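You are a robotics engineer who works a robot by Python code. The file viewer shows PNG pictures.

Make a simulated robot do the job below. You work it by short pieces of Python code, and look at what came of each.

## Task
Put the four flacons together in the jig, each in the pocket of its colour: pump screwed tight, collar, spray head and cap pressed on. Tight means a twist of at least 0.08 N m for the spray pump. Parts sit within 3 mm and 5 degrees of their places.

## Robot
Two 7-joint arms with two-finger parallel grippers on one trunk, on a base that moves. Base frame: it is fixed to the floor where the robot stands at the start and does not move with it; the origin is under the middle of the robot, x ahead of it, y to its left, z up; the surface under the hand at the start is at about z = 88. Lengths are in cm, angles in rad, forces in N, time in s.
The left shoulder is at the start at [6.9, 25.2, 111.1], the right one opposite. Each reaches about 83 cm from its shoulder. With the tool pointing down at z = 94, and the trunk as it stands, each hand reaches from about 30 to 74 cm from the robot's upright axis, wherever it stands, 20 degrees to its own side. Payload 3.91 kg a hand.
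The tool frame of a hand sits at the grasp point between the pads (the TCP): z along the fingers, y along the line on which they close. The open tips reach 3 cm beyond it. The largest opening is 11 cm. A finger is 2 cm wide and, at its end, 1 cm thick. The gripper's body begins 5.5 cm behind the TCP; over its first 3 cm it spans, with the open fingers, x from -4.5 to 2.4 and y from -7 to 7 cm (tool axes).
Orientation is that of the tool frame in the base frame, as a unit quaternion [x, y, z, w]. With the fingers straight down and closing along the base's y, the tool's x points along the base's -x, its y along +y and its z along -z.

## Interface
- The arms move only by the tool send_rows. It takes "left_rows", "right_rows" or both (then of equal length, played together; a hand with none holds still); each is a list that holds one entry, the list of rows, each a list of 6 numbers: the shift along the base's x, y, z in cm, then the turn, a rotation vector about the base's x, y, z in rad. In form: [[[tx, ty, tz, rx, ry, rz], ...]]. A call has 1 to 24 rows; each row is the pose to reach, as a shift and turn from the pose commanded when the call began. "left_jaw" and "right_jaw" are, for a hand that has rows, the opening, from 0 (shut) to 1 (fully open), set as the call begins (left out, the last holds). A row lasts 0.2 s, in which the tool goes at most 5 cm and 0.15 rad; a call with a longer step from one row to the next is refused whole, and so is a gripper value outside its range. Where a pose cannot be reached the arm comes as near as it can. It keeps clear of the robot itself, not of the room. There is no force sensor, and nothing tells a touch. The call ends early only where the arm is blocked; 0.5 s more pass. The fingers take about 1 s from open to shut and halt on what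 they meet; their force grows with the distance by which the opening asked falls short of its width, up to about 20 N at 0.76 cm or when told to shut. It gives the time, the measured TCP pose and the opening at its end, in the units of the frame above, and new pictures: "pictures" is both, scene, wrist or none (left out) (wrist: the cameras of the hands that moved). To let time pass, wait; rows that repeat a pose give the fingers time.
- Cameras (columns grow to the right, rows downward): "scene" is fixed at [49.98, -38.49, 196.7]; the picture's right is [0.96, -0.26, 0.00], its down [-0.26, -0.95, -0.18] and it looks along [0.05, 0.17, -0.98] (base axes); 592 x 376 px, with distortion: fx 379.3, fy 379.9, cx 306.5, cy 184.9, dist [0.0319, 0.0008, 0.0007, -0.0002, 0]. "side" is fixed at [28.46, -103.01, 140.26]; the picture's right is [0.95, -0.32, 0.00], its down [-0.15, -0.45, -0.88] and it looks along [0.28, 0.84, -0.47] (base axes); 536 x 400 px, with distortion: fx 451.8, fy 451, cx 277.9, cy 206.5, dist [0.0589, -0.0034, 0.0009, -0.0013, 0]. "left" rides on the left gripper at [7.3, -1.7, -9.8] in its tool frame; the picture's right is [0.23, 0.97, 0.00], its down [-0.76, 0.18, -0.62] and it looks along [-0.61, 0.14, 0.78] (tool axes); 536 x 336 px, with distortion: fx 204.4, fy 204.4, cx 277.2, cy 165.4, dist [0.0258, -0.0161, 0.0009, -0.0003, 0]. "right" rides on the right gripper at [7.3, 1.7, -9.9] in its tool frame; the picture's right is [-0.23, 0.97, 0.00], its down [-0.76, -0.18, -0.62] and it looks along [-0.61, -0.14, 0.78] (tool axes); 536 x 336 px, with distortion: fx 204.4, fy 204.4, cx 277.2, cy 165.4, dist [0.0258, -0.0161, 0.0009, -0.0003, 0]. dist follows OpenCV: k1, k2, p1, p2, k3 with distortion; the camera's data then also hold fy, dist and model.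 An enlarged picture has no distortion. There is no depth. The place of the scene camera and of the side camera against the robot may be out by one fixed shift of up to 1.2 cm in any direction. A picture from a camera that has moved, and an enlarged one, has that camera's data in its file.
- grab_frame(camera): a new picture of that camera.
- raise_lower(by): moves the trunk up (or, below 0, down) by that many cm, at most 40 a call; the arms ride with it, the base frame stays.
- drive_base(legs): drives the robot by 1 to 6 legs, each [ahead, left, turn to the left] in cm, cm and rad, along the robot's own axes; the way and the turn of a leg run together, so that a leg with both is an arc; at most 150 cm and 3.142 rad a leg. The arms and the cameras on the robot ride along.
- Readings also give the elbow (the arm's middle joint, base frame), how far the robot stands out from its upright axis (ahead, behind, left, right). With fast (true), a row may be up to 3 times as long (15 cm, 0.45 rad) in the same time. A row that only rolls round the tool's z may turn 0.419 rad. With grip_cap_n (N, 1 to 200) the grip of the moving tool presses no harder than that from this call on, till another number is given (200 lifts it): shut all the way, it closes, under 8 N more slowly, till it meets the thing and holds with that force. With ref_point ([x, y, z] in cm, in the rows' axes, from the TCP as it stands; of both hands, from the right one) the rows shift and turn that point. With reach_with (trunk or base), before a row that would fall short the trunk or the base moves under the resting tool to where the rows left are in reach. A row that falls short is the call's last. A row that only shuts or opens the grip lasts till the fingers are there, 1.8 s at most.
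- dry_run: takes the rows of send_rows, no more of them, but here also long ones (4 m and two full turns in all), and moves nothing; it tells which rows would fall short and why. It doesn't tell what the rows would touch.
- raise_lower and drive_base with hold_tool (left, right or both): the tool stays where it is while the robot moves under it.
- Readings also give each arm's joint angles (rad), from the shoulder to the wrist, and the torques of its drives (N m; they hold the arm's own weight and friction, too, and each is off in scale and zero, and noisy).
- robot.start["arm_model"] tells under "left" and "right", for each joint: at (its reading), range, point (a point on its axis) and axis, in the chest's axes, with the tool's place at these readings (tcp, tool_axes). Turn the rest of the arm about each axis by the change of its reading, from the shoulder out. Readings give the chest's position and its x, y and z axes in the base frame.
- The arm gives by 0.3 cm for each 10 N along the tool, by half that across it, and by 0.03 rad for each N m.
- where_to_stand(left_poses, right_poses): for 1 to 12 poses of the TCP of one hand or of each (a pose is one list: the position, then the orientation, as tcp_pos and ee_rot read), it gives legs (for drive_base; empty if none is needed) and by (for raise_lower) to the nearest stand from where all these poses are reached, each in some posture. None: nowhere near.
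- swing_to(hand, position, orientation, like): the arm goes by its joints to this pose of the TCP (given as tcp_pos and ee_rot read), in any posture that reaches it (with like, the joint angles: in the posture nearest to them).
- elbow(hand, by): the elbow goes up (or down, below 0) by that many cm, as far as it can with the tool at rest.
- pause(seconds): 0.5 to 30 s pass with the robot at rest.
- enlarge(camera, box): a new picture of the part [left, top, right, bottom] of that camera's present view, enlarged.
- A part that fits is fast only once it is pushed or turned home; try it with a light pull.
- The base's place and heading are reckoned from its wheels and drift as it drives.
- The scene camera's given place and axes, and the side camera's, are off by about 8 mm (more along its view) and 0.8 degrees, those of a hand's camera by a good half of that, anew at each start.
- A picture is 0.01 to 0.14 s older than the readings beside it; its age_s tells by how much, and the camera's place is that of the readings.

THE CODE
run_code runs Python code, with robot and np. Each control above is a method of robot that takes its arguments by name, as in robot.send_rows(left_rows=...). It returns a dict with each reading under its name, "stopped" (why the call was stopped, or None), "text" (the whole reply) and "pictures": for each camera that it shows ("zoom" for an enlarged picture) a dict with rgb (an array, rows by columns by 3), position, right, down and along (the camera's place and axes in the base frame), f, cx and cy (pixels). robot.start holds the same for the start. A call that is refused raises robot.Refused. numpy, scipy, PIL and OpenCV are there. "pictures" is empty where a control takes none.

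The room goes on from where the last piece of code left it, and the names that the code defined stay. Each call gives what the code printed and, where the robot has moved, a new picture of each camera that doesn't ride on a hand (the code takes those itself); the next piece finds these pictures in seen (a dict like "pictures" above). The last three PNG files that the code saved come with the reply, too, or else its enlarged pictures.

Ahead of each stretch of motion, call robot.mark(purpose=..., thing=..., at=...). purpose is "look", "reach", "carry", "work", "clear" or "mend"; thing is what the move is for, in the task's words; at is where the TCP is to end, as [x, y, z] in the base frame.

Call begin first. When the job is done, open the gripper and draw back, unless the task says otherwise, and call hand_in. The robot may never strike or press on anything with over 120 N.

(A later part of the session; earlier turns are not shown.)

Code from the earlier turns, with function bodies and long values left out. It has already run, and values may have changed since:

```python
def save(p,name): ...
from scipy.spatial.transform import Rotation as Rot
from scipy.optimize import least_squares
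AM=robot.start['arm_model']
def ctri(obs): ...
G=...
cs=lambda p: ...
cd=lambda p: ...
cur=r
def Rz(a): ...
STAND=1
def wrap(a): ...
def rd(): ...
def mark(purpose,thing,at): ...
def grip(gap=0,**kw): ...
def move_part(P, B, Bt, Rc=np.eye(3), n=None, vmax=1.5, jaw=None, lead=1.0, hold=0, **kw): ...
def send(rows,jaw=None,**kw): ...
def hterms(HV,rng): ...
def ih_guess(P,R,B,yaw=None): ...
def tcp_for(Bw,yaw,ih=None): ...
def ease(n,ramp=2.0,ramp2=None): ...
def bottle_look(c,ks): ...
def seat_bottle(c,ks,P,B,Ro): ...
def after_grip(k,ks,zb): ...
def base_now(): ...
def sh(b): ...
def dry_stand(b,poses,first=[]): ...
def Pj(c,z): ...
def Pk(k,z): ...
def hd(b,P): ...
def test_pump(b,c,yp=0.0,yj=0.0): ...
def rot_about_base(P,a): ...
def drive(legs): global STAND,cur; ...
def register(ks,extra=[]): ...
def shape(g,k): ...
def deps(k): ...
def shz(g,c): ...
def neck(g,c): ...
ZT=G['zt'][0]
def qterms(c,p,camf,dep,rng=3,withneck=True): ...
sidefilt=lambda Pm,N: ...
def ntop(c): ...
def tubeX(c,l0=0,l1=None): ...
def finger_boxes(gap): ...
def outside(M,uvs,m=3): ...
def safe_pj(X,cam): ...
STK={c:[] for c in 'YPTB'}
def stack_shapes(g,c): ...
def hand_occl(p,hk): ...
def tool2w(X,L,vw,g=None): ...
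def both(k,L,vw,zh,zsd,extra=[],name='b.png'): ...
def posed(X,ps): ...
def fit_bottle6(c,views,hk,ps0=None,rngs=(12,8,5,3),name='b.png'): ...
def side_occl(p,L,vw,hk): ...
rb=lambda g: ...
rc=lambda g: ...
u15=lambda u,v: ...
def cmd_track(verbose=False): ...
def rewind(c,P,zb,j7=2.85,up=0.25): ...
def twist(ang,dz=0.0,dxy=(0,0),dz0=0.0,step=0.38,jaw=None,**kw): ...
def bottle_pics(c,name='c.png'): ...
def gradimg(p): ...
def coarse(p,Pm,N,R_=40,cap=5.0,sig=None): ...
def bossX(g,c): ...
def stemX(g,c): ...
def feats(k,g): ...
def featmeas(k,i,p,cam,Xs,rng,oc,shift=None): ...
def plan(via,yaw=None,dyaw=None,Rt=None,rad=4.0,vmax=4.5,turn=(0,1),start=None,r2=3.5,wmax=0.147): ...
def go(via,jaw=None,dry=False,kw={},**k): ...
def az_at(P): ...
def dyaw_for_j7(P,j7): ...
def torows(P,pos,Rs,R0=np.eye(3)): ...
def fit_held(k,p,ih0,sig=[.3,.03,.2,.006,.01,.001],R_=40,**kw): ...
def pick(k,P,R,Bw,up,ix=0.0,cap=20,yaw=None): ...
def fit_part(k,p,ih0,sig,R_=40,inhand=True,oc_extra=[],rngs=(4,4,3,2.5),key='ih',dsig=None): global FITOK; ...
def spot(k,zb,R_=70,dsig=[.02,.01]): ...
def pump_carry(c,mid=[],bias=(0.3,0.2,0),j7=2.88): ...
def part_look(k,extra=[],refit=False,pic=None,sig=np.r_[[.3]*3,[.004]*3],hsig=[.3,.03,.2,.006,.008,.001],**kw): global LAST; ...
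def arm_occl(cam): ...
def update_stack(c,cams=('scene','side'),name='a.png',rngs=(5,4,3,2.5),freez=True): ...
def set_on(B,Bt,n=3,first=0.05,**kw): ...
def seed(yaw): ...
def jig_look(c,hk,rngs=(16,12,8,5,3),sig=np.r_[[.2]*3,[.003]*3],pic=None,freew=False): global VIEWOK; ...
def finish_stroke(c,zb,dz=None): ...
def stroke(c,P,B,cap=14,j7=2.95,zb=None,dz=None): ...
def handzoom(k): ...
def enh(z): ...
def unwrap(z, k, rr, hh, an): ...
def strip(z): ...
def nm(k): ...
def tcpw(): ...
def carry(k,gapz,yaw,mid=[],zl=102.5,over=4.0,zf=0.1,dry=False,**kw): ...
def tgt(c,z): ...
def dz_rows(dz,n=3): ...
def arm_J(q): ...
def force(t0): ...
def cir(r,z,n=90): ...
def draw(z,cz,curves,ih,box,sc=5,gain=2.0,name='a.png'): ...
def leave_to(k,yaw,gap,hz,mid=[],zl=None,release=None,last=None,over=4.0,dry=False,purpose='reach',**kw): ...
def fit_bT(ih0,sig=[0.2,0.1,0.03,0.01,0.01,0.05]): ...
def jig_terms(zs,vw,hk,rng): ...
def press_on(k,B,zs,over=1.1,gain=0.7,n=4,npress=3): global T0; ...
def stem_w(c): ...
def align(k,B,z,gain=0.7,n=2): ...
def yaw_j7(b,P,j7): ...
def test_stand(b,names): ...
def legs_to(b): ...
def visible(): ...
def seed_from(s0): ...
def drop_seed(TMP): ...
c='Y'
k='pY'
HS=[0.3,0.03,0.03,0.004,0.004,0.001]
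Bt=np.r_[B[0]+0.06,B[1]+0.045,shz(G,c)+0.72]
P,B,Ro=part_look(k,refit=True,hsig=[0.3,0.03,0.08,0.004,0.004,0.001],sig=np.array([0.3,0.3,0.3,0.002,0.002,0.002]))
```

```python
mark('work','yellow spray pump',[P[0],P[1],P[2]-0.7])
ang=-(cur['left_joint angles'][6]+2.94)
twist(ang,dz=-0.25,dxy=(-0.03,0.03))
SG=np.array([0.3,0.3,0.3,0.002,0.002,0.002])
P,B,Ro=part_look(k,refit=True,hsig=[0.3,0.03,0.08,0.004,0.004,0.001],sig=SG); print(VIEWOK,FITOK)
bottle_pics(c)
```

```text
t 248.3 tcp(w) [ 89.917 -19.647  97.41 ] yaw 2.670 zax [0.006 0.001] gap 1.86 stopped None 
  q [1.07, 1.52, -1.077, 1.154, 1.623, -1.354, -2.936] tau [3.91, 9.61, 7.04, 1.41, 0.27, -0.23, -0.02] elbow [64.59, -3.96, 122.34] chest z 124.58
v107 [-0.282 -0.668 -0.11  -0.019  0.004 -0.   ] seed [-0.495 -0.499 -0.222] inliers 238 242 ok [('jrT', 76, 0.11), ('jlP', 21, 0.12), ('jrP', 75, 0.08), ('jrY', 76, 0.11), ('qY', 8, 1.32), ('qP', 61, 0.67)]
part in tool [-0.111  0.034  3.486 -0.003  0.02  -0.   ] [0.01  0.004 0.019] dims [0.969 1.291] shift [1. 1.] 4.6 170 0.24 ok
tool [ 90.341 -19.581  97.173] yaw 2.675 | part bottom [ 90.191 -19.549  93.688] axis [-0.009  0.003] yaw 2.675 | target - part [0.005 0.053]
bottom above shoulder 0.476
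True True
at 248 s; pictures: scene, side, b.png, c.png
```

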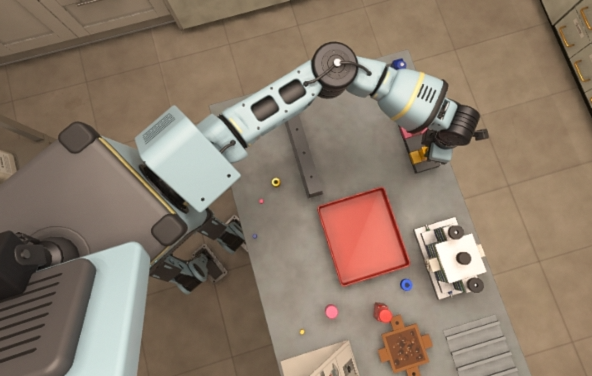

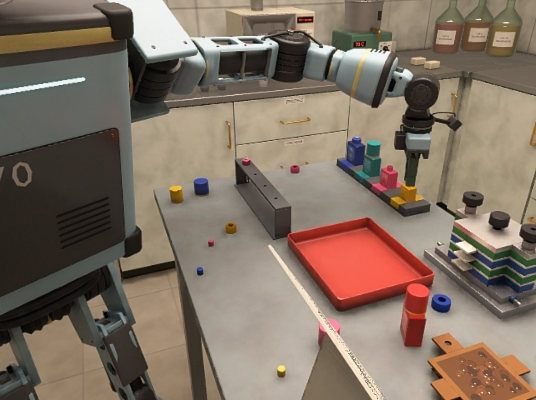

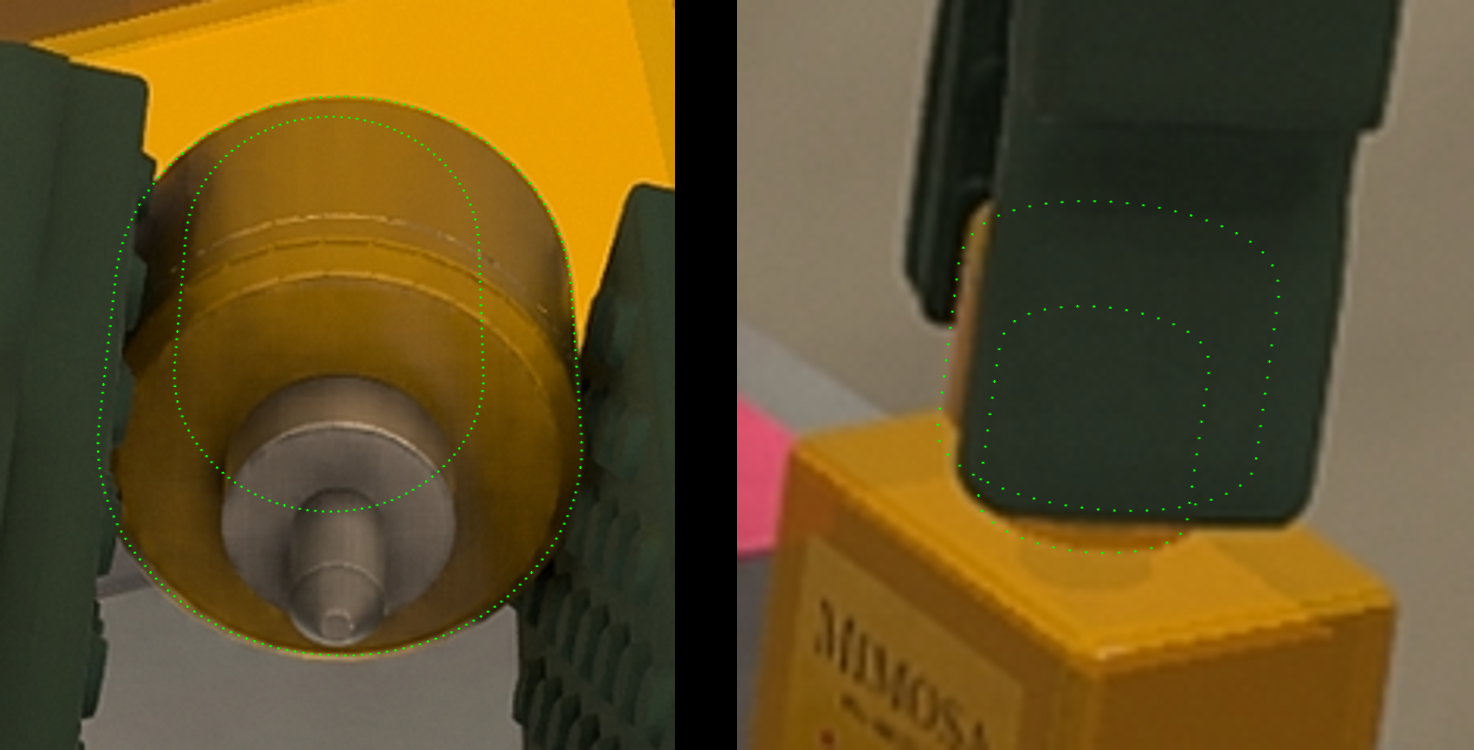

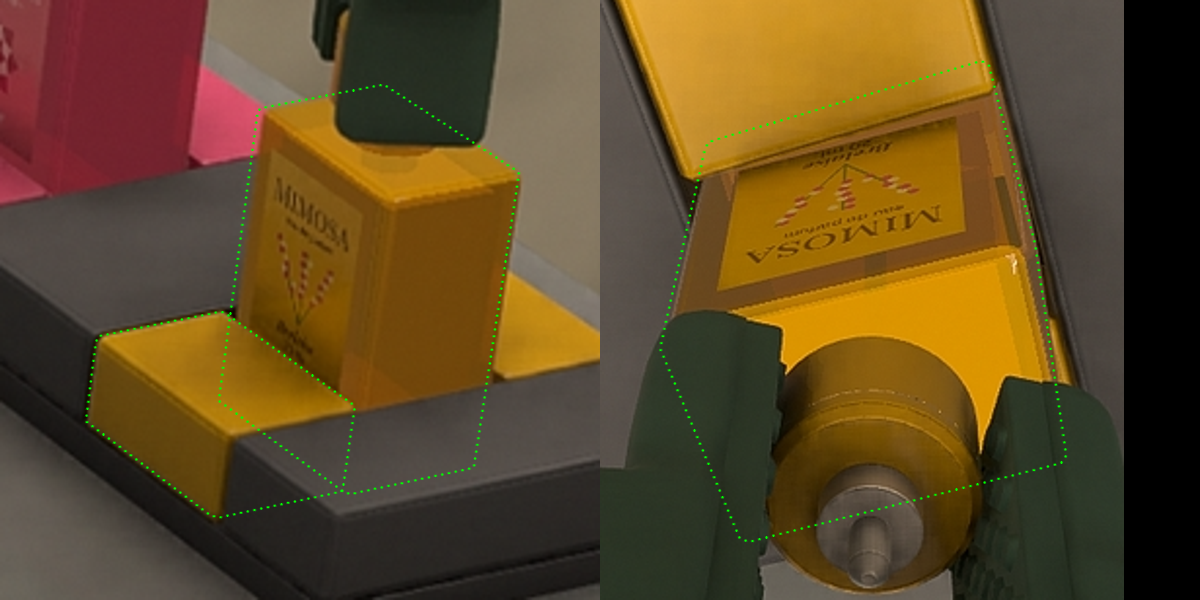

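```python
P,B,Ro=stroke('Y',P,B,cap=16,zb=shz(G,'Y')+0.58)
```

```text
t 248.8 tcp(w) [ 89.827 -19.598  97.17 ] yaw 2.670 zax [0.001 0.004] gap 3.23 stopped None 
  q [1.068, 1.517, -1.079, 1.15, 1.625, -1.36, -2.941] tau [5.77, 10.33, 9.5, 0.31, 0.01, -0.17, 0.1] elbow [64.84, -4.37, 122.17] chest z 124.57
t 252.4 tcp(w) [ 90.035 -19.515  96.99 ] yaw 2.283 zax [0.003 0.003] gap 3.23 stopped None 
  q [1.183, 1.527, -1.197, 1.155, 1.639, -1.349, 2.951] tau [5.15, 9.25, 9.23, 0.54, -0.14, -0.1, 0.14] elbow [64.71, -4.13, 122.39] chest z 124.36
t 253.3 tcp(w) [ 90.016 -19.535  96.99 ] yaw 2.272 zax [0.002 0.005] gap 1.92 stopped None 
  q [1.182, 1.527, -1.196, 1.155, 1.637, -1.349, 2.944] tau [5.79, 9.79, 9.12, 0.63, -0.03, 0.01, 0.05] elbow [64.42, -4.1, 122.42] chest z 124.36
v108 [-0.444 -0.71  -0.1   -0.025  0.011  0.007] seed [-0.507 -0.572 -0.227] inliers 139 147 ok [('jrP', 69, 0.07), ('jlY', 8, 0.04), ('jrY', 70, 0.06), ('qY', 16, 0.09), ('qP', 14, 0.35)]
part in tool [ 0.038  0.034  3.092  0.     0.017 -0.   ] [0.01  0.004 0.02 ] dims [0.969 1.291] shift [ 3. -4.] 4.4 172 0.21 ok
tool [ 90.377 -19.503  96.836] yaw 2.2752 | part bottom [ 90.3   -19.532  93.745] axis [0.014 0.006] yaw 2.2754 | target - part [-0.104  0.037]
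bottom above shoulder 0.533
t 257.1 tcp(w) [ 89.817 -19.608  96.73 ] yaw 2.668 zax [0.001 0.004] gap 1.89 stopped None 
  q [0.97, 1.52, -0.976, 1.155, 1.623, -1.354, -2.944] tau [5.82, 11.77, 9.04, 0.9, -0.09, -0.12, 0.05] elbow [64.79, -4.29, 122.11] chest z 124.36
v109 [-0.199 -0.6   -0.167 -0.021  0.002  0.   ] seed [-0.31  -0.657 -0.113] inliers 225 242 ok [('jrT', 76, 0.15), ('jlP', 20, 0.07), ('jrP', 75, 0.07), ('jrY', 76, 0.09), ('qY', 13, 0.28), ('qP', 50, 0.87)]
part in tool [ 0.026  0.036  3.111  0.     0.021 -0.   ] [0.01  0.004 0.019] dims [0.969 1.291] shift [0. 1.] 4.7 170 0.24 ok
tool [ 90.249 -19.488  96.505] yaw 2.6687 | part bottom [ 90.198 -19.511  93.395] axis [-0.     0.003] yaw 2.6687 | target - part [-0.003  0.015]
bottom above shoulder 0.182
at 257 s; pictures: scene, side, b.png, c.png
```

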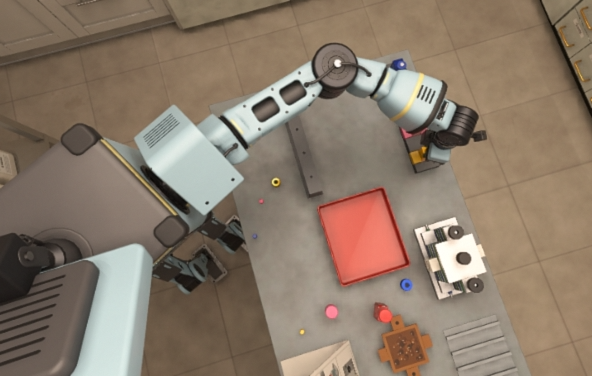

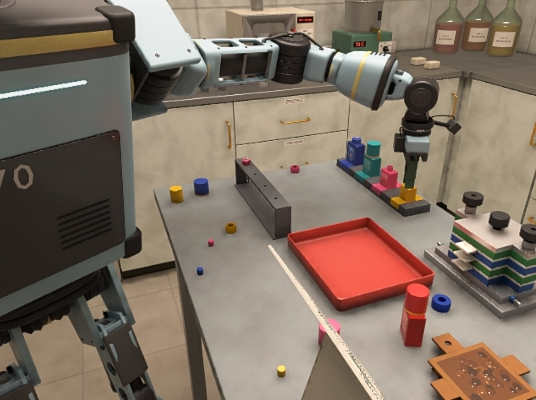

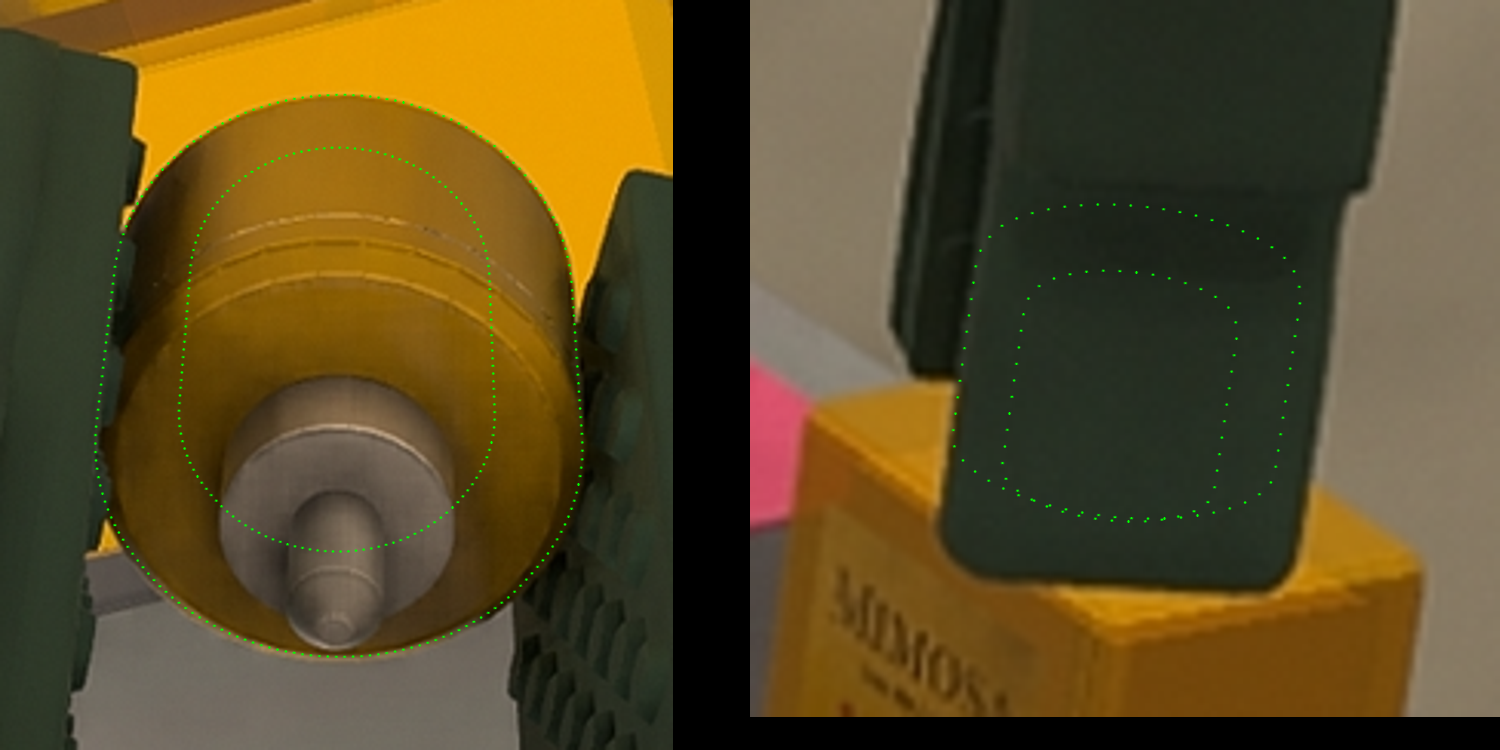

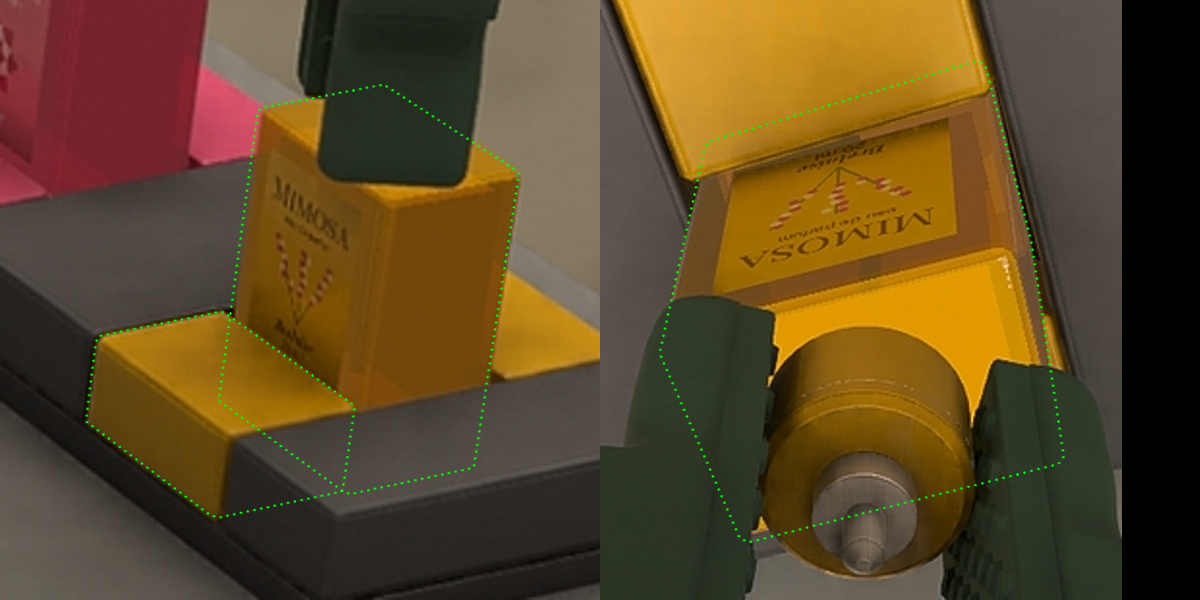

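```python
P,B,Ro=stroke('Y',P,B,cap=16,zb=shz(G,'Y')+0.30)
za=LAST[2]
```

```text
t 257.7 tcp(w) [ 89.807 -19.629  96.73 ] yaw 2.668 zax [0.001 0.004] gap 3.19 stopped None 
  q [0.97, 1.52, -0.976, 1.157, 1.623, -1.354, -2.944] tau [5.12, 12.14, 9.33, 0.65, -0.09, -0.02, 0.09] elbow [64.79, -4.29, 122.11] chest z 124.36
t 261.3 tcp(w) [ 89.958 -19.686  96.78 ] yaw 2.279 zax [0.002 0.004] gap 3.19 stopped None 
  q [0.836, 1.51, -0.813, 1.15, 1.602, -1.375, 2.95] tau [4.88, 14.59, 9.74, 1.17, -0.03, 0.04, 0.12] elbow [64.57, -4.23, 121.75] chest z 124.36
t 262.3 tcp(w) [ 89.958 -19.666  96.8  ] yaw 2.280 zax [0.002 0.004] gap 1.92 stopped None 
  q [0.836, 1.51, -0.815, 1.15, 1.602, -1.375, 2.951] tau [5.49, 13.28, 9.06, 0.31, -0.02, -0.06, 0.05] elbow [64.77, -4.07, 121.9] chest z 124.36
v110 [-0.463 -0.727 -0.159 -0.021  0.01   0.005] seed [-0.484 -0.594 -0.207] inliers 142 144 ok [('jrP', 69, 0.07), ('jlY', 6, 0.05), ('jrY', 70, 0.08), ('qP', 14, 0.32)]
part in tool [-0.09   0.03   3.214 -0.01   0.022  0.   ] [0.011 0.004 0.022] dims [0.969 1.291] shift [1. 0.] 4.5 169 0.31 ok
tool [ 90.355 -19.651  96.732] yaw 2.2808 | part bottom [ 90.201 -19.583  93.522] axis [0.001 0.005] yaw 2.281 | target - part [-0.005  0.088]
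bottom above shoulder 0.309
t 266.1 tcp(w) [ 89.936 -19.576  96.74 ] yaw 2.659 zax [-0.003  0.003] gap 1.9 stopped None 
  q [0.71, 1.499, -0.67, 1.145, 1.585, -1.388, -2.958] tau [5.09, 14.82, 7.97, 0.49, -0.6, -0.25, 0.06] elbow [64.39, -4.15, 121.22] chest z 124.37
v111 [-0.385 -0.596 -0.185 -0.009  0.005 -0.001] seed [-0.264 -0.64  -0.136] inliers 242 239 ok [('jrT', 76, 0.16), ('jlP', 20, 0.21), ('jrP', 75, 0.13), ('jrY', 74, 0.08), ('qY', 13, 0.53), ('qP', 80, 1.02)]
part in tool [-0.015  0.035  3.336  0.002  0.027  0.   ] [0.01  0.004 0.02 ] dims [0.969 1.291] shift [ 2. -9.] 4.6 170 0.22 ok
tool [ 90.259 -19.498  96.566] yaw 2.6606 | part bottom [ 90.183 -19.503  93.231] axis [-0.01   0.009] yaw 2.6607 | target - part [0.013 0.008]
bottom above shoulder 0.019
at 266 s; pictures: scene, side, b.png, c.png
```

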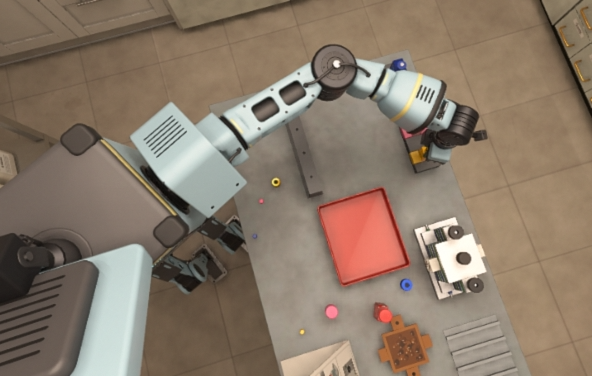

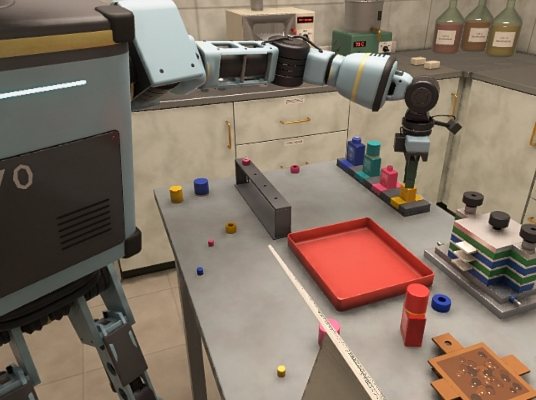

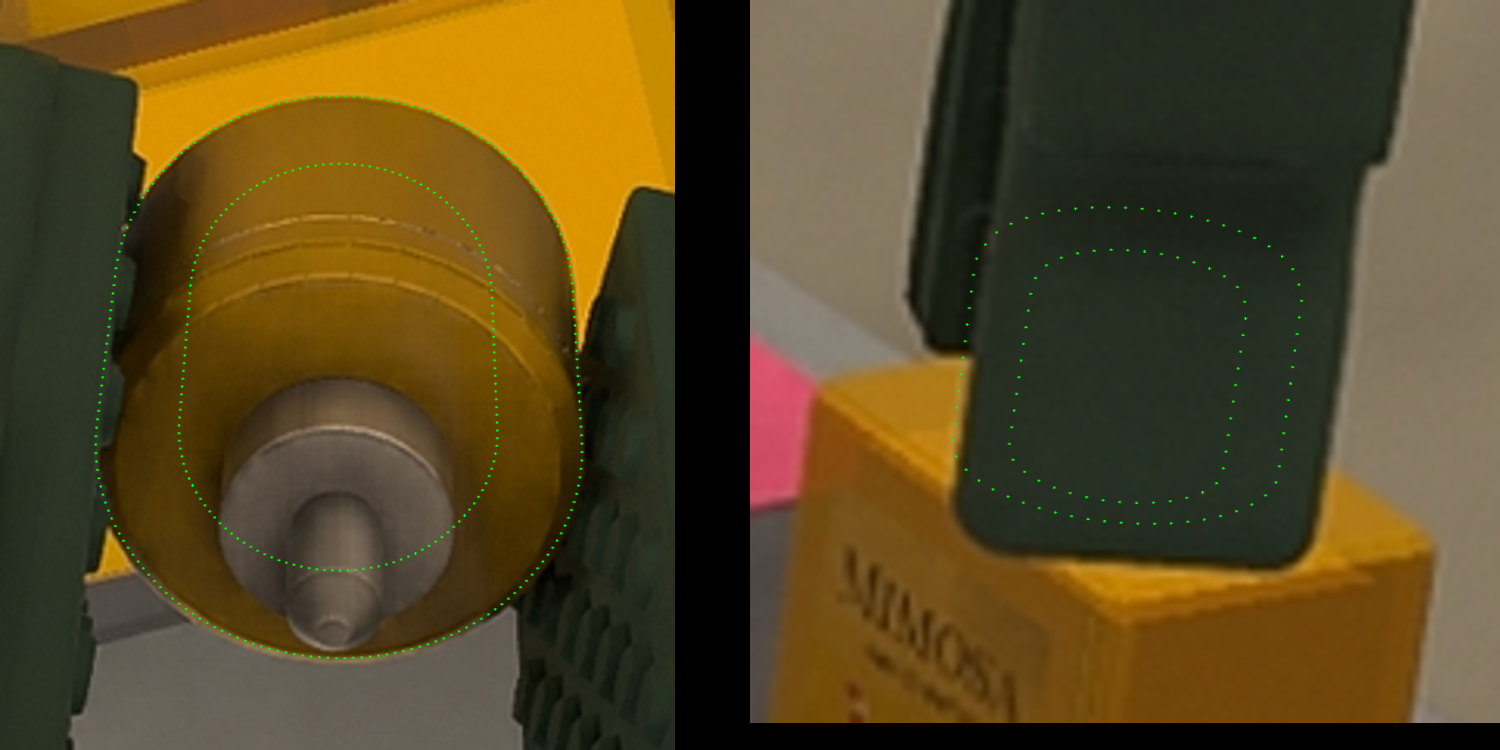

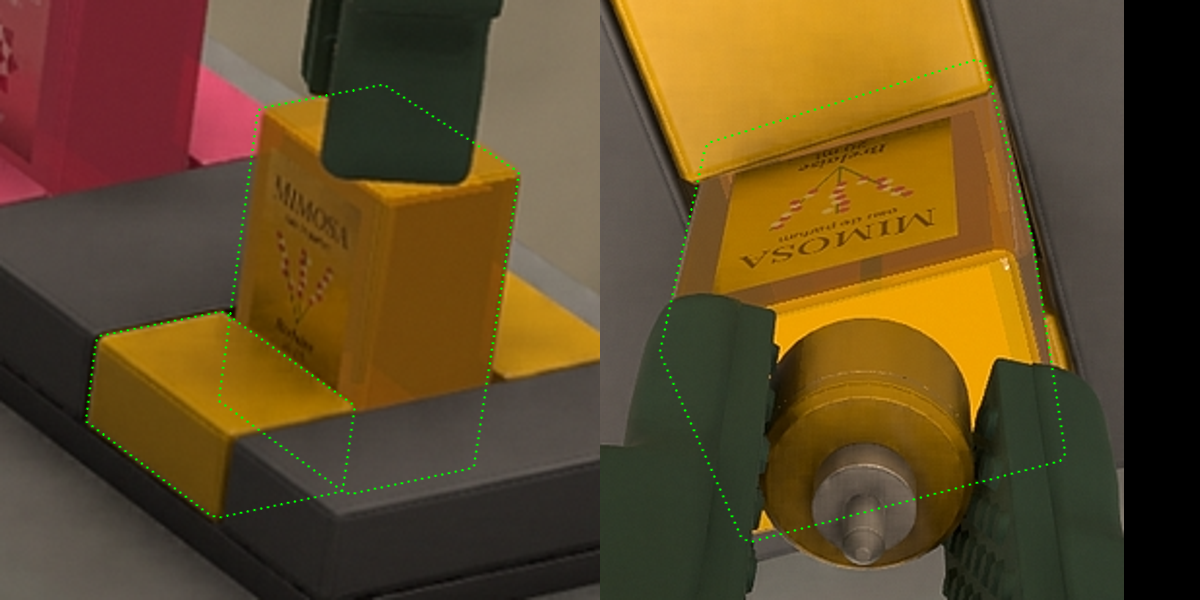

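```python
STK['Y']=[('pY',0.13)]
P0=tcpw(); mark('clear','yellow spray pump',[P0[0],P0[1],103]); grip(4.0); assert cur['left_finger_gap']>3.6
k='pP'; H=Pk(k,102.6)
dy=dyaw_for_j7(H,2.7); print(dy,cur['left_joint angles'])
via=[[P0[0],P0[1],103.5],[H[0]+3,H[1]-0.5,104.5],list(H)]
go(via,dyaw=dy,wmax=0.40,turn=(0.12,1.0),vmax=2.6,dry=True)
```

```text
t 266.8 tcp(w) [ 89.897 -19.607  96.71 ] yaw 2.659 zax [-0.003  0.005] gap 3.98 stopped None 
  q [0.709, 1.501, -0.672, 1.145, 1.587, -1.388, -2.958] tau [5.73, 14.44, 9.45, 1.4, -0.08, -0.06, 0.04] elbow [64.94, -3.89, 121.74] chest z 124.36
5.749695091078827 [0.709, 1.501, -0.672, 1.145, 1.587, -1.388, -2.958]
21 rows: left hand would fall short: row 16, 17, 18, 19, 20, 21 (row 16: joint 2 at its end (1 is at the shoulder); short by 1.4 cm and 0.175 rad; another posture of the arm reaches the last pose; with reach_with the robot looks for a place from which the rows are in reach)
at 267 s; pictures: scene, side
```

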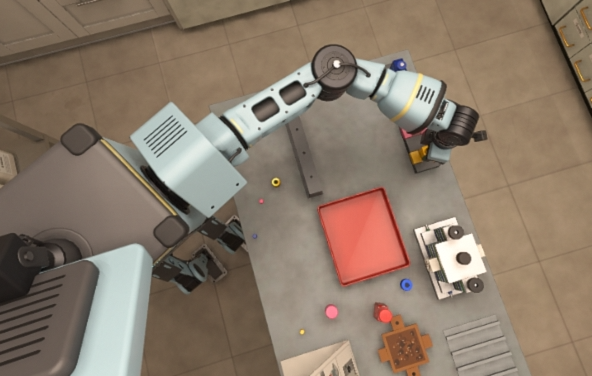

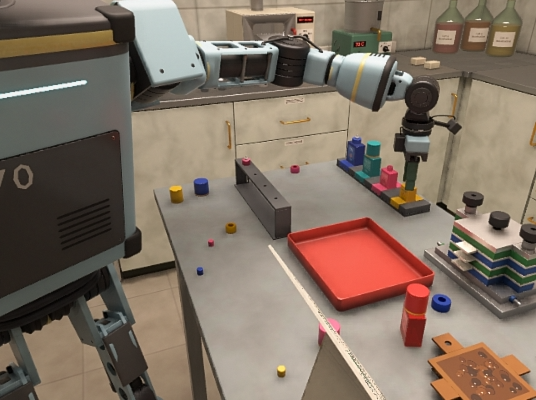

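```python
A_=AM['left']; RNG=np.array(A_['range'],float); print(RNG)
PTS=np.array(A_['point'],float); AXS=np.array(A_['axis'],float); Q0=np.array(A_['at'],float); TCP0=np.array(A_['tcp'],float); TAX=np.array(A_['tool_axes'],float)
def FK(q):
    Rm=np.eye(3); t=np.zeros(3); el=None
    for i in range(7):
        p=Rm@PTS[i]+t; a=Rm@AXS[i]
        if i==3: el=p
        Ri=Rot.from_rotvec(a*(q[i]-Q0[i])).as_matrix(); t=Ri@(t-p)+p; Rm=Ri@Rm
    return Rm@TCP0+t, Rm@TAX.T, el
def chestW(b=None):
    w=G['w%d'%STAND]; Rw=Rz(w[2]); cp=Rw@np.array(cur['chest position'])+np.r_[w[:2],0]; Rc=Rw@np.array(cur['chest axes']).T
    if b is not None:
        b0=base_now(); Rr=Rz(b[2]-b0[2]); cp=Rr@(cp-np.r_[b0[:2],0])+np.r_[b[:2],0]; Rc=Rr@Rc
    return cp,Rc
q=np.array(cur['left_joint angles']); cp,Rc=chestW(); p,Rt,el=FK(q)
print(cp+Rc@p,tcpw(),np.round(Rc@Rt,2),np.round(rd()[1],2),cp+Rc@el,cur['left_elbow'])
def IK(P,ez,q0,b=None):
    cp,Rc=chestW(b)
    def f(x):
        p,Rt,el=FK(np.r_[x,0]); zt=(Rc@Rt)[:,2]
        return np.r_[cp+Rc@p-P,20*zt[:2],20*(zt[2]+1),(cp+Rc@el)[2]-ez]
    s=least_squares(f,q0[:6]); return s.x,np.abs(s.fun).max()
for zz in (98.5,102.6,106):
    q0=np.array([1.3,1.9,-1.2,2.3,1.5,-1.5])
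    for ez in (110,114,118,122,126,130,134,138,142):
        x,e=IK(Pk('pP',zz),ez,q0); 
        print(zz,ez,np.round(x,2),round(e,2),'OK' if np.all(x>RNG[:6,0]) and np.all(x<RNG[:6,1]) else '')
```

```text
[[-1.152  2.967]
 [-0.401  2.566]
 [-2.566  2.566]
 [ 0.035  2.513]
 [-2.862  2.862]
 [-2.007  2.007]
 [-3.002  3.002]]
[ 90.216 -18.457  96.637] [ 89.897 -19.607  96.71 ] [[ 0.89 -0.46 -0.  ]
 [-0.46 -0.89  0.01]
 [-0.01 -0.   -1.  ]] [[ 0.89 -0.46 -0.  ]
 [-0.46 -0.89  0.  ]
 [-0.   -0.   -1.  ]] [ 64.695  -2.283 121.354] [64.94, -3.89, 121.74]
98.5 110 [ 2.23  2.93 -1.73  2.42  1.24 -1.85] 0.0 
98.5 114 [ 2.09  2.9  -1.76  2.42  1.29 -1.71] 0.0 
98.5 118 [ 1.96  2.88 -1.79  2.42  1.33 -1.58] 0.0 
98.5 122 [ 1.83  2.85 -1.82  2.42  1.37 -1.44] 0.0 
98.5 126 [ 1.69  2.81 -1.84  2.42  1.4  -1.31] 0.0 
98.5 130 [ 1.56  2.77 -1.86  2.42  1.44 -1.16] 0.0 
98.5 134 [ 1.41  2.73 -1.87  2.42  1.47 -1.01] 0.0 
98.5 138 [ 1.24  2.69 -1.88  2.42  1.51 -0.85] 0.0 
98.5 142 [ 1.04  2.63 -1.87  2.42  1.55 -0.65] 0.0 
102.6 110 [ 2.25  2.88 -1.58  2.44  1.36 -1.98] 0.0 
102.6 114 [ 2.11  2.88 -1.61  2.44  1.41 -1.84] 0.0 
102.6 118 [ 1.97  2.87 -1.63  2.44  1.45 -1.7 ] 0.0 
102.6 122 [ 1.84  2.86 -1.65  2.44  1.48 -1.57] 0.0 
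102.6 126 [ 1.71  2.85 -1.68  2.44  1.52 -1.43] 0.0 
102.6 130 [ 1.58  2.83 -1.7   2.44  1.56 -1.3 ] 0.0 
102.6 134 [ 1.44  2.82 -1.72  2.44  1.59 -1.15] 0.0 
102.6 138 [ 1.29  2.79 -1.73  2.44  1.64 -1.  ] 0.0 
102.6 142 [ 1.12  2.77 -1.75  2.44  1.7  -0.83] 0.0 
106 110 [ 2.27  2.82 -1.45  2.44  1.46 -2.09] 0.0 
106 114 [ 2.13  2.84 -1.47  2.44  1.51 -1.94] 0.0 
106 118 [ 1.99  2.85 -1.5   2.44  1.55 -1.8 ] 0.0 
106 122 [ 1.86  2.86 -1.52  2.44  1.59 -1.67] 0.0 
106 126 [ 1.73  2.86 -1.54  2.44  1.62 -1.53] 0.0 
106 130 [ 1.59  2.86 -1.56  2.44  1.66 -1.4 ] 0.0 
106 134 [ 1.46  2.86 -1.58  2.44  1.7  -1.26] 0.0 
106 138 [ 1.32  2.86 -1.61  2.44  1.75 -1.12] 0.0 
106 142 [ 1.16  2.85 -1.63  2.44  1.81 -0.96] 0.0
at 267 s; pictures: none, as the robot has not moved
```

```python
import time
from scipy.interpolate import RegularGridInterpolator
t_=time.time()
b0=base_now(); cp,Rc=chestW(); S3=cp+Rc@PTS[1]; print(S3,sh(b0))
rs=np.array([18,20,21,22,23,24,25,26,27,28,30,33,37,42,48,54,58,60,61,62,63,64]); azs=np.arange(-1.2,2.61,0.38); zs_l=[91,95,98.5,102,106]
TAB=np.full((len(rs),len(azs),len(zs_l),7),np.nan)
for iz,zz in enumerate(zs_l):
  for ia,a in enumerate(azs):
    q0=None
    for ir in range(len(rs)-1,-1,-1):
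        pass
    order=[13]+list(range(12,-1,-1))+list(range(14,len(rs)))
    for ir in order:
        r=rs[ir]
        if ir==13: q0=np.array([1.4,a+0.9,-1.3,1.8,1.4,-1.5])
        if ir==14: q0=TAB[13,ia,iz,:6]
        Pq=np.r_[sh(b0)[:2]+r*np.array([np.cos(a+b0[2]),np.sin(a+b0[2])]),zz]
        x,e=IK(Pq,min(zz+21,122),q0); TAB[ir,ia,iz]=np.r_[x,e]
        if e<0.05: q0=x
print(time.time()-t_)
for iz,zz in enumerate(zs_l):
    print(zz,'j4',dict(zip(rs.tolist(),np.round(TAB[:,5,iz,3],2).tolist())),'err',np.round(TAB[:,5,iz,6],1))
print('j2 at z98.5'); print(np.round(azs,2)); 
for ir in (4,9,11,13,17): print(rs[ir],np.round(TAB[ir,:,2,1],2),np.round(TAB[ir,:,0,1],2))
```

```text
[ 33.941 -15.093 123.931] [ 33.862 -16.249]
10.174594402313232
91 j4 {18: 2.6, 20: 2.55, 21: 2.52, 22: 2.49, 23: 2.46, 24: 2.43, 25: 2.4, 26: 2.37, 27: 2.34, 28: 2.3, 30: 2.24, 33: 2.14, 37: 1.99, 42: 1.8, 48: 1.53, 54: 1.21, 58: 0.92, 60: 0.73, 61: 0.6, 62: 0.48, 63: 0.48, 64: 0.47} err [0.  0.  0.  0.  0.  0.  0.  0.  0.  0.  0.  0.  0.  0.  0.  0.  0.  0.  0.  0.1 0.6 1.1]
95 j4 {18: 2.67, 20: 2.61, 21: 2.58, 22: 2.55, 23: 2.52, 24: 2.49, 25: 2.46, 26: 2.43, 27: 2.39, 28: 2.36, 30: 2.29, 33: 2.19, 37: 2.04, 42: 1.84, 48: 1.58, 54: 1.26, 58: 0.99, 60: 0.81, 61: 0.71, 62: 0.57, 63: 0.36, 64: 0.36} err [0.  0.  0.  0.  0.  0.  0.  0.  0.  0.  0.  0.  0.  0.  0.  0.  0.  0.  0.  0.  0.  0.5]
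98.5 j4 {18: 2.72, 20: 2.66, 21: 2.62, 22: 2.59, 23: 2.56, 24: 2.53, 25: 2.49, 26: 2.46, 27: 2.43, 28: 2.39, 30: 2.32, 33: 2.22, 37: 2.07, 42: 1.87, 48: 1.61, 54: 1.29, 58: 1.03, 60: 0.86, 61: 0.76, 62: 0.64, 63: 0.47, 64: 0.25} err [0.  0.  0.  0.  0.  0.  0.  0.  0.  0.  0.  0.  0.  0.  0.  0.  0.  0.  0.  0.  0.  0.2]
102 j4 {18: 2.75, 20: 2.68, 21: 2.65, 22: 2.62, 23: 2.58, 24: 2.55, 25: 2.52, 26: 2.48, 27: 2.45, 28: 2.41, 30: 2.34, 33: 2.24, 37: 2.09, 42: 1.89, 48: 1.62, 54: 1.31, 58: 1.05, 60: 0.89, 61: 0.79, 62: 0.67, 63: 0.52, 64: 0.21} err [0.  0.  0.  0.  0.  0.  0.  0.  0.  0.  0.  0.  0.  0.  0.  0.  0.  0.  0.  0.  0.  0.1]
106 j4 {18: 2.75, 20: 2.69, 21: 2.66, 22: 2.62, 23: 2.59, 24: 2.55, 25: 2.52, 26: 2.49, 27: 2.45, 28: 2.42, 30: 2.35, 33: 2.24, 37: 2.09, 42: 1.89, 48: 1.63, 54: 1.32, 58: 1.05, 60: 0.89, 61: 0.79, 62: 0.68, 63: 0.53, 64: 0.34} err [0.  0.  0.  0.  0.  0.  0.  0.  0.  0.  0.  0.  0.  0.  0.  0.  0.  0.  0.  0.  0.  0.1]
j2 at z98.5
[-1.2  -0.82 -0.44 -0.06  0.32  0.7   1.08  1.46  1.84  2.22  2.6 ]
23 [0.01 0.37 0.73 1.09 1.42 1.87 2.24 2.62 3.01 3.41 3.81] [0.07 0.41 0.74 1.05 1.24 1.11 2.35 2.71 3.08 3.46 3.83]
28 [-0.06  0.3   0.67  1.03  1.37  1.82  2.18  2.57  2.96  3.35  3.75] [-0.01  0.33  0.67  0.99  1.22  1.15  2.29  2.64  3.01  3.39  3.76]
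33 [-0.14  0.23  0.59  0.96  1.31  1.76  2.12  2.5   2.89  3.28  3.67] [-0.1   0.24  0.58  0.91  1.18  1.18  2.22  2.57  2.94  3.31  3.68]
42 [-0.3   0.07  0.43  0.8   1.17  1.7   1.98  2.36  2.74  3.13  3.52] [-0.27  0.07  0.42  0.75  1.06  1.21  2.1   2.42  2.78  3.15  3.52]
60 [-0.79 -0.43 -0.07  0.31  0.69  2.06  1.73  1.92  2.3   2.69  3.08] [-0.82 -0.52 -0.18  0.17  0.53  0.88  2.    2.04  2.32  2.66  3.02]
at 267 s; pictures: none, as the robot has not moved
```

```python
def relpos(b,Pxy):
    s=sh(np.array(b))[:2]; d=np.array(Pxy[:2])-s; return np.linalg.norm(d),wrap(np.arctan2(d[1],d[0])-b[2])
def can_pick(b,k):
    r,a=relpos(b,G[k]); return (27.5 if k[0]=='p' else 24.8)<=r<=60 and -0.7<a<np.interp(r,[24,28,33,42,60],[1.28,1.33,1.39,1.52,1.9])
def can_place(b,c):
    r,a=relpos(b,G['q'+c]); return r<=61.0 and -0.7<a<1.85
def plan_stands(todo,held0=None,b0=None,fixed=12.0):
    b0=base_now() if b0 is None else b0
    ST=[tuple(b0)]+[(x,y,h) for x in (7.5,9.5,11.2) for y in np.arange(-45,-7,1.5) for h in np.arange(-1.6,0.31,0.05) if np.hypot(x-38,y-6)>=32]
    ST=np.array(ST); n=len(ST)
    C=np.hypot(ST[:,None,0]-ST[None,:,0],ST[:,None,1]-ST[None,:,1]); C=C+30*np.abs(ST[:,None,2]-ST[None,:,2])+fixed+6*(C>0.1); np.fill_diagonal(C,0); C=C.astype(np.float32)
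    cs_=list(todo); PK={k:np.array([can_pick(b,k) for b in ST]) for c in cs_ for k in todo[c]}; PL={c:np.array([can_place(b,c) for b in ST]) for c in cs_}
    import itertools
    states=sorted(itertools.product(*[range(2*len(todo[c])+1) for c in cs_]),key=sum); states=[s for s in states if sum(x%2 for x in s)<=1]
    D={};PAR={}
    s0=tuple(1 if (held0 and todo[c] and todo[c][0]==held0) else 0 for c in cs_)
    D[s0]=np.full(n,1e6,np.float32); D[s0][0]=0; PAR[s0]=[None]*n
    for s in states:
        if s not in D: continue
        d=D[s]; idx=np.where(d<1e5)[0]
        if not len(idx): continue
        M=d[idx,None]+C[idx]; arg=idx[M.argmin(0)]; dm=M.min(0)
        hold=[i for i,x in enumerate(s) if x%2]
        for i in (hold or range(len(cs_))):
            c=cs_[i]
            if s[i]>=2*len(todo[c]): continue
            ok=PL[c] if s[i]%2 else PK[todo[c][s[i]//2]]
            t=tuple(x+(j==i) for j,x in enumerate(s))
            if t not in D: D[t]=np.full(n,1e6,np.float32); PAR[t]=[None]*n
            for j in np.where(ok&(dm<D[t]-1e-4))[0]: D[t][j]=dm[j]; PAR[t][j]=(s,arg[j],('place ' if s[i]%2 else 'pick ')+todo[c][s[i]//2])
    t=tuple(2*len(todo[c]) for c in cs_); j=int(D[t].argmin()); print('cost',D[t][j]); out=[]
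    while PAR[t][j] is not None:
        s,j2,a=PAR[t][j]; out.append((j,a)); t,j=s,j2
    last=None
    for j,a in out[::-1]:
        if j!=last: print('\nstand',np.round(ST[j],2),'S',np.round(sh(ST[j])[:2],1),end=': '); last=j
        kk=a.split()[1]; r,az=relpos(ST[j],G[kk] if a[1]=='i' else G['q'+kk[-1]]); print(a,'(%.1f,%.2f)'%(r,az),end=', ')
    print()
plan_stands({'Y':['colY','hY','capY'],'P':['pP','colP','hP','capP'],'B':['colB','hB','capB']})
```

```text
cost 192.09686

stand [ 10.82 -26.7   -1.05] S [ 33.9 -16.2]: pick colB (55.6,0.32), place colB (59.3,1.43), 
stand [  7.5  -19.5   -0.95] S [29.3 -6.7]: pick hB (25.1,-0.30), place hB (60.9,1.15), pick pP (27.7,1.27), place pP (60.6,0.87), 
stand [  7.5  -19.5   -0.35] S [18.3  3.4]: pick capB (25.6,0.39), 
stand [ 11.2 -13.5  -0.8] S [30.9  2.4]: place capB (58.2,0.86), pick colP (41.6,0.97), place colP (60.5,0.57), pick hP (25.8,-0.36), place hP (60.5,0.57), pick colY (24.9,-0.09), 
stand [ 11.2 -40.5  -0.8] S [ 30.9 -24.6]: place colY (59.5,0.89), pick capP (37.9,-0.14), place capP (60.4,1.02), pick hY (36.5,-0.40), place hY (59.5,0.89), 
stand [ 11.2  -40.5   -0.35] S [ 22.  -17.6]: pick capY (24.9,1.27), 
stand [ 11.2  -40.5   -0.75] S [ 30.1 -23.6]: place capY (60.3,0.82),
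at 267 s; pictures: none, as the robot has not moved
```

```python
def can_pick(b,k):
    r,a=relpos(b,G[k]); return (27.2 if k[0]=='p' else 24.2)<=r<=60.5 and -0.8<a<np.interp(r,[24,28,33,42,60],[1.31,1.36,1.42,1.55,1.9])
def can_place(b,c):
    r,a=relpos(b,G['q'+c]); return r<=61.6 and -0.7<a<1.85
plan_stands({'Y':['colY','hY','capY'],'P':['pP','colP','hP','capP'],'B':['colB','hB','capB']},fixed=25)
k='colB'
for yw in (1.8,2.2,2.6):
    print(yw,end=' '); leave_to(k,yw,4.8,94.8,zl=103.5,mid=[[76,-33,105]],over=7,dry=True)
zz_=robot.enlarge(camera='side',box=[385,185,536,335])['pictures']['zoom']; save(zz_,'a.png')
zz2=robot.enlarge(camera='scene',box=[360,205,510,335])['pictures']['zoom']; save(zz2,'b.png')
```

```text
cost 259.87357

stand [ 10.82 -26.7   -1.05] S [ 33.9 -16.2]: pick colB (55.6,0.32), place colB (59.3,1.43), 
stand [  7.5  -19.5   -0.95] S [29.3 -6.7]: pick hB (25.1,-0.30), place hB (60.9,1.15), pick pP (27.7,1.27), place pP (60.6,0.87), 
stand [  7.5 -19.5  -0.4] S [19.4  2.8]: pick capB (24.5,0.47), 
stand [ 11.2  -15.    -0.75] S [30.1  1.9]: place capB (59.1,0.81), pick colP (42.5,0.93), place colP (61.2,0.53), pick hP (25.6,-0.37), place hP (61.2,0.53), pick colY (25.0,-0.10), 
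stand [ 11.2  -40.5   -0.75] S [ 30.1 -23.6]: place colY (60.3,0.82), pick capP (39.1,-0.19), place capP (61.0,0.95), pick hY (37.7,-0.44), place hY (60.3,0.82), 
stand [ 11.2  -40.5   -0.35] S [ 22.  -17.6]: pick capY (24.9,1.27), 
stand [ 11.2 -40.5  -0.7] S [ 29.2 -22.7]: place capY (61.1,0.75), 
1.8 15 rows: left hand would fall short: row 12, 13, 14, 15 (row 12: joint 7 at its end (1 is at the shoulder); short by 1.4 cm and 0.017 rad; another posture of the arm reaches the last pose; with reach_with the robot looks for a place from which the rows are in reach)
2.2 15 rows: every row is in reach
2.6 15 rows: every row is in reach
at 267 s; pictures: scene, side, a.png, b.png
```

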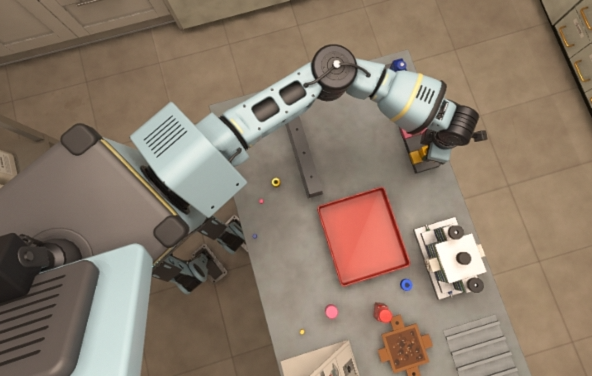

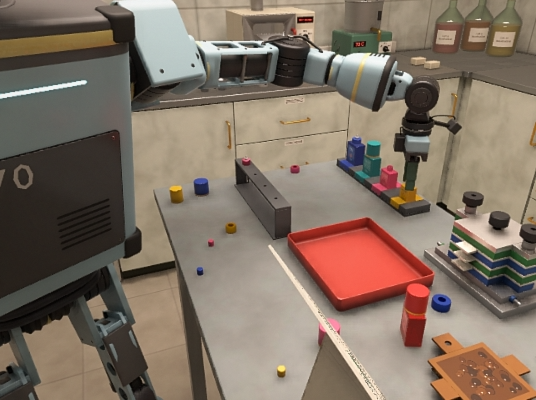

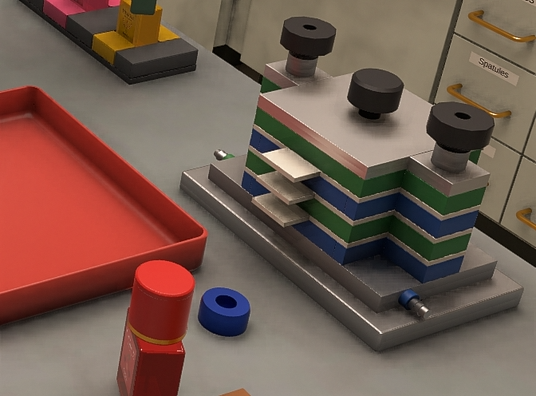

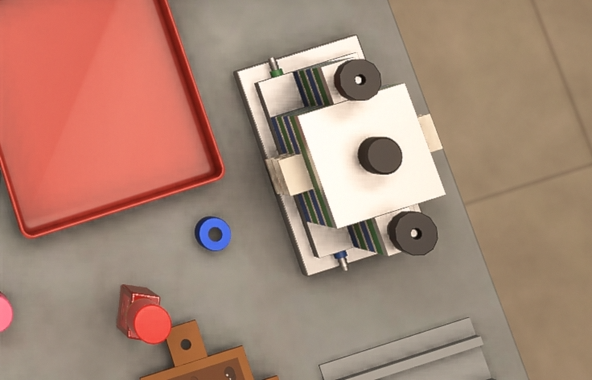

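```python
for nme,a,b in [('plate NW',(297,112),(262,92)),('plate SW',(339,227),(368,172)),('paper a',(273,158),(262,153)),('paper b',(287,196),(300,179)),('knob S',(416,233),(463,117)),('red top',(152,324),(163,277))]:
    print(nme,ctri([(np.array(a,float),cs(zz2)),(np.array(b,float),cd(zz_))]))
for yw in (3.9,):
    P0=tcpw(); H=Pk('colB',94.8)
    via=[[P0[0],P0[1],103.5],[76,-36,106],[H[0],H[1],104],list(H)]
    go(via,dyaw=yw-2.659,turn=(0.1,0.7),dry=True)
```

```text
plate NW (array([ 83.073, -44.169,  98.412]), [0.157, 0.157])
plate SW (array([ 83.624, -54.366,  97.985]), [0.068, 0.068])
paper a (array([ 80.681, -47.751,  95.986]), [0.267, 0.267])
paper b (array([ 80.932, -51.24 ,  96.011]), [0.295, 0.295])
knob S (array([ 88.468, -55.779, 101.886]), [0.024, 0.024])
red top (array([ 65.844, -58.384,  97.231]), [0.032, 0.032])
17 rows: every row is in reach
at 267 s; pictures: scene, side
```

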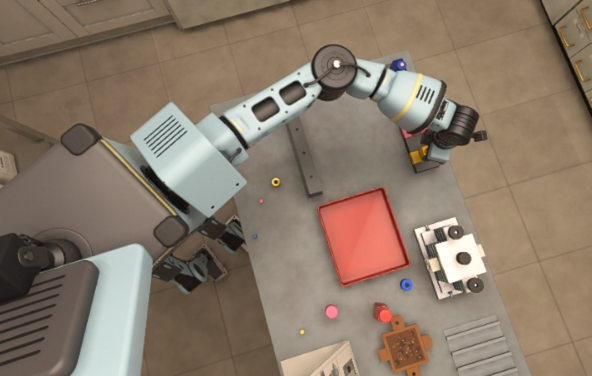

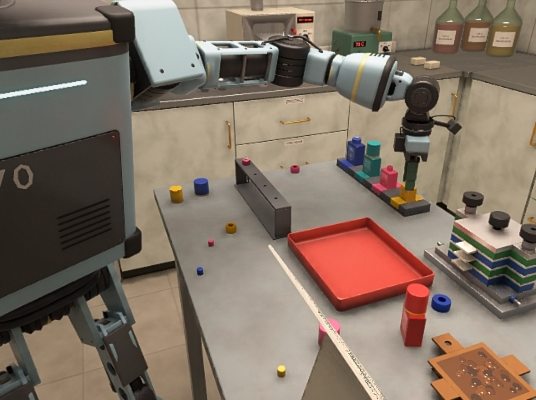

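```python
k='colB'
mark('reach','blue collar',list(Pk(k,ZT+3.4)))
go(via,dyaw=3.9-2.659,turn=(0.1,0.7),jaw=4.5)
P,R,Bw=spot(k,ZT)
update_stack('Y')
```

```text
t 270.6 tcp(w) [ 75.063 -53.684  94.61 ] yaw -2.384 zax [-0.002  0.004] gap 4.47 stopped None 
  q [1.22, 0.764, -0.838, 1.161, 1.077, -1.681, -1.11] tau [12.92, 4.05, 8.11, 3.65, -0.03, -0.07, 0.14] elbow [63.18, -26.08, 111.72] chest z 124.32
part in tool [-0.134 -0.082  6.904  0.002 -0.002  0.   ] [0.022 0.006 0.047] dims [1.554 1.597] shift [-8.  8.] 4.6 347 0.21 ok
seen at [ 74.799 -53.717  87.719] expected [ 75.042 -53.672  87.684] tool [ 74.944 -53.706  94.623]
Y flacon - pocket [-0.01  -0.006  0.005] top part pY [0.01  0.028 0.191] [0.019 0.012 0.027]
at 271 s; pictures: scene, side, b.png, a.png
```

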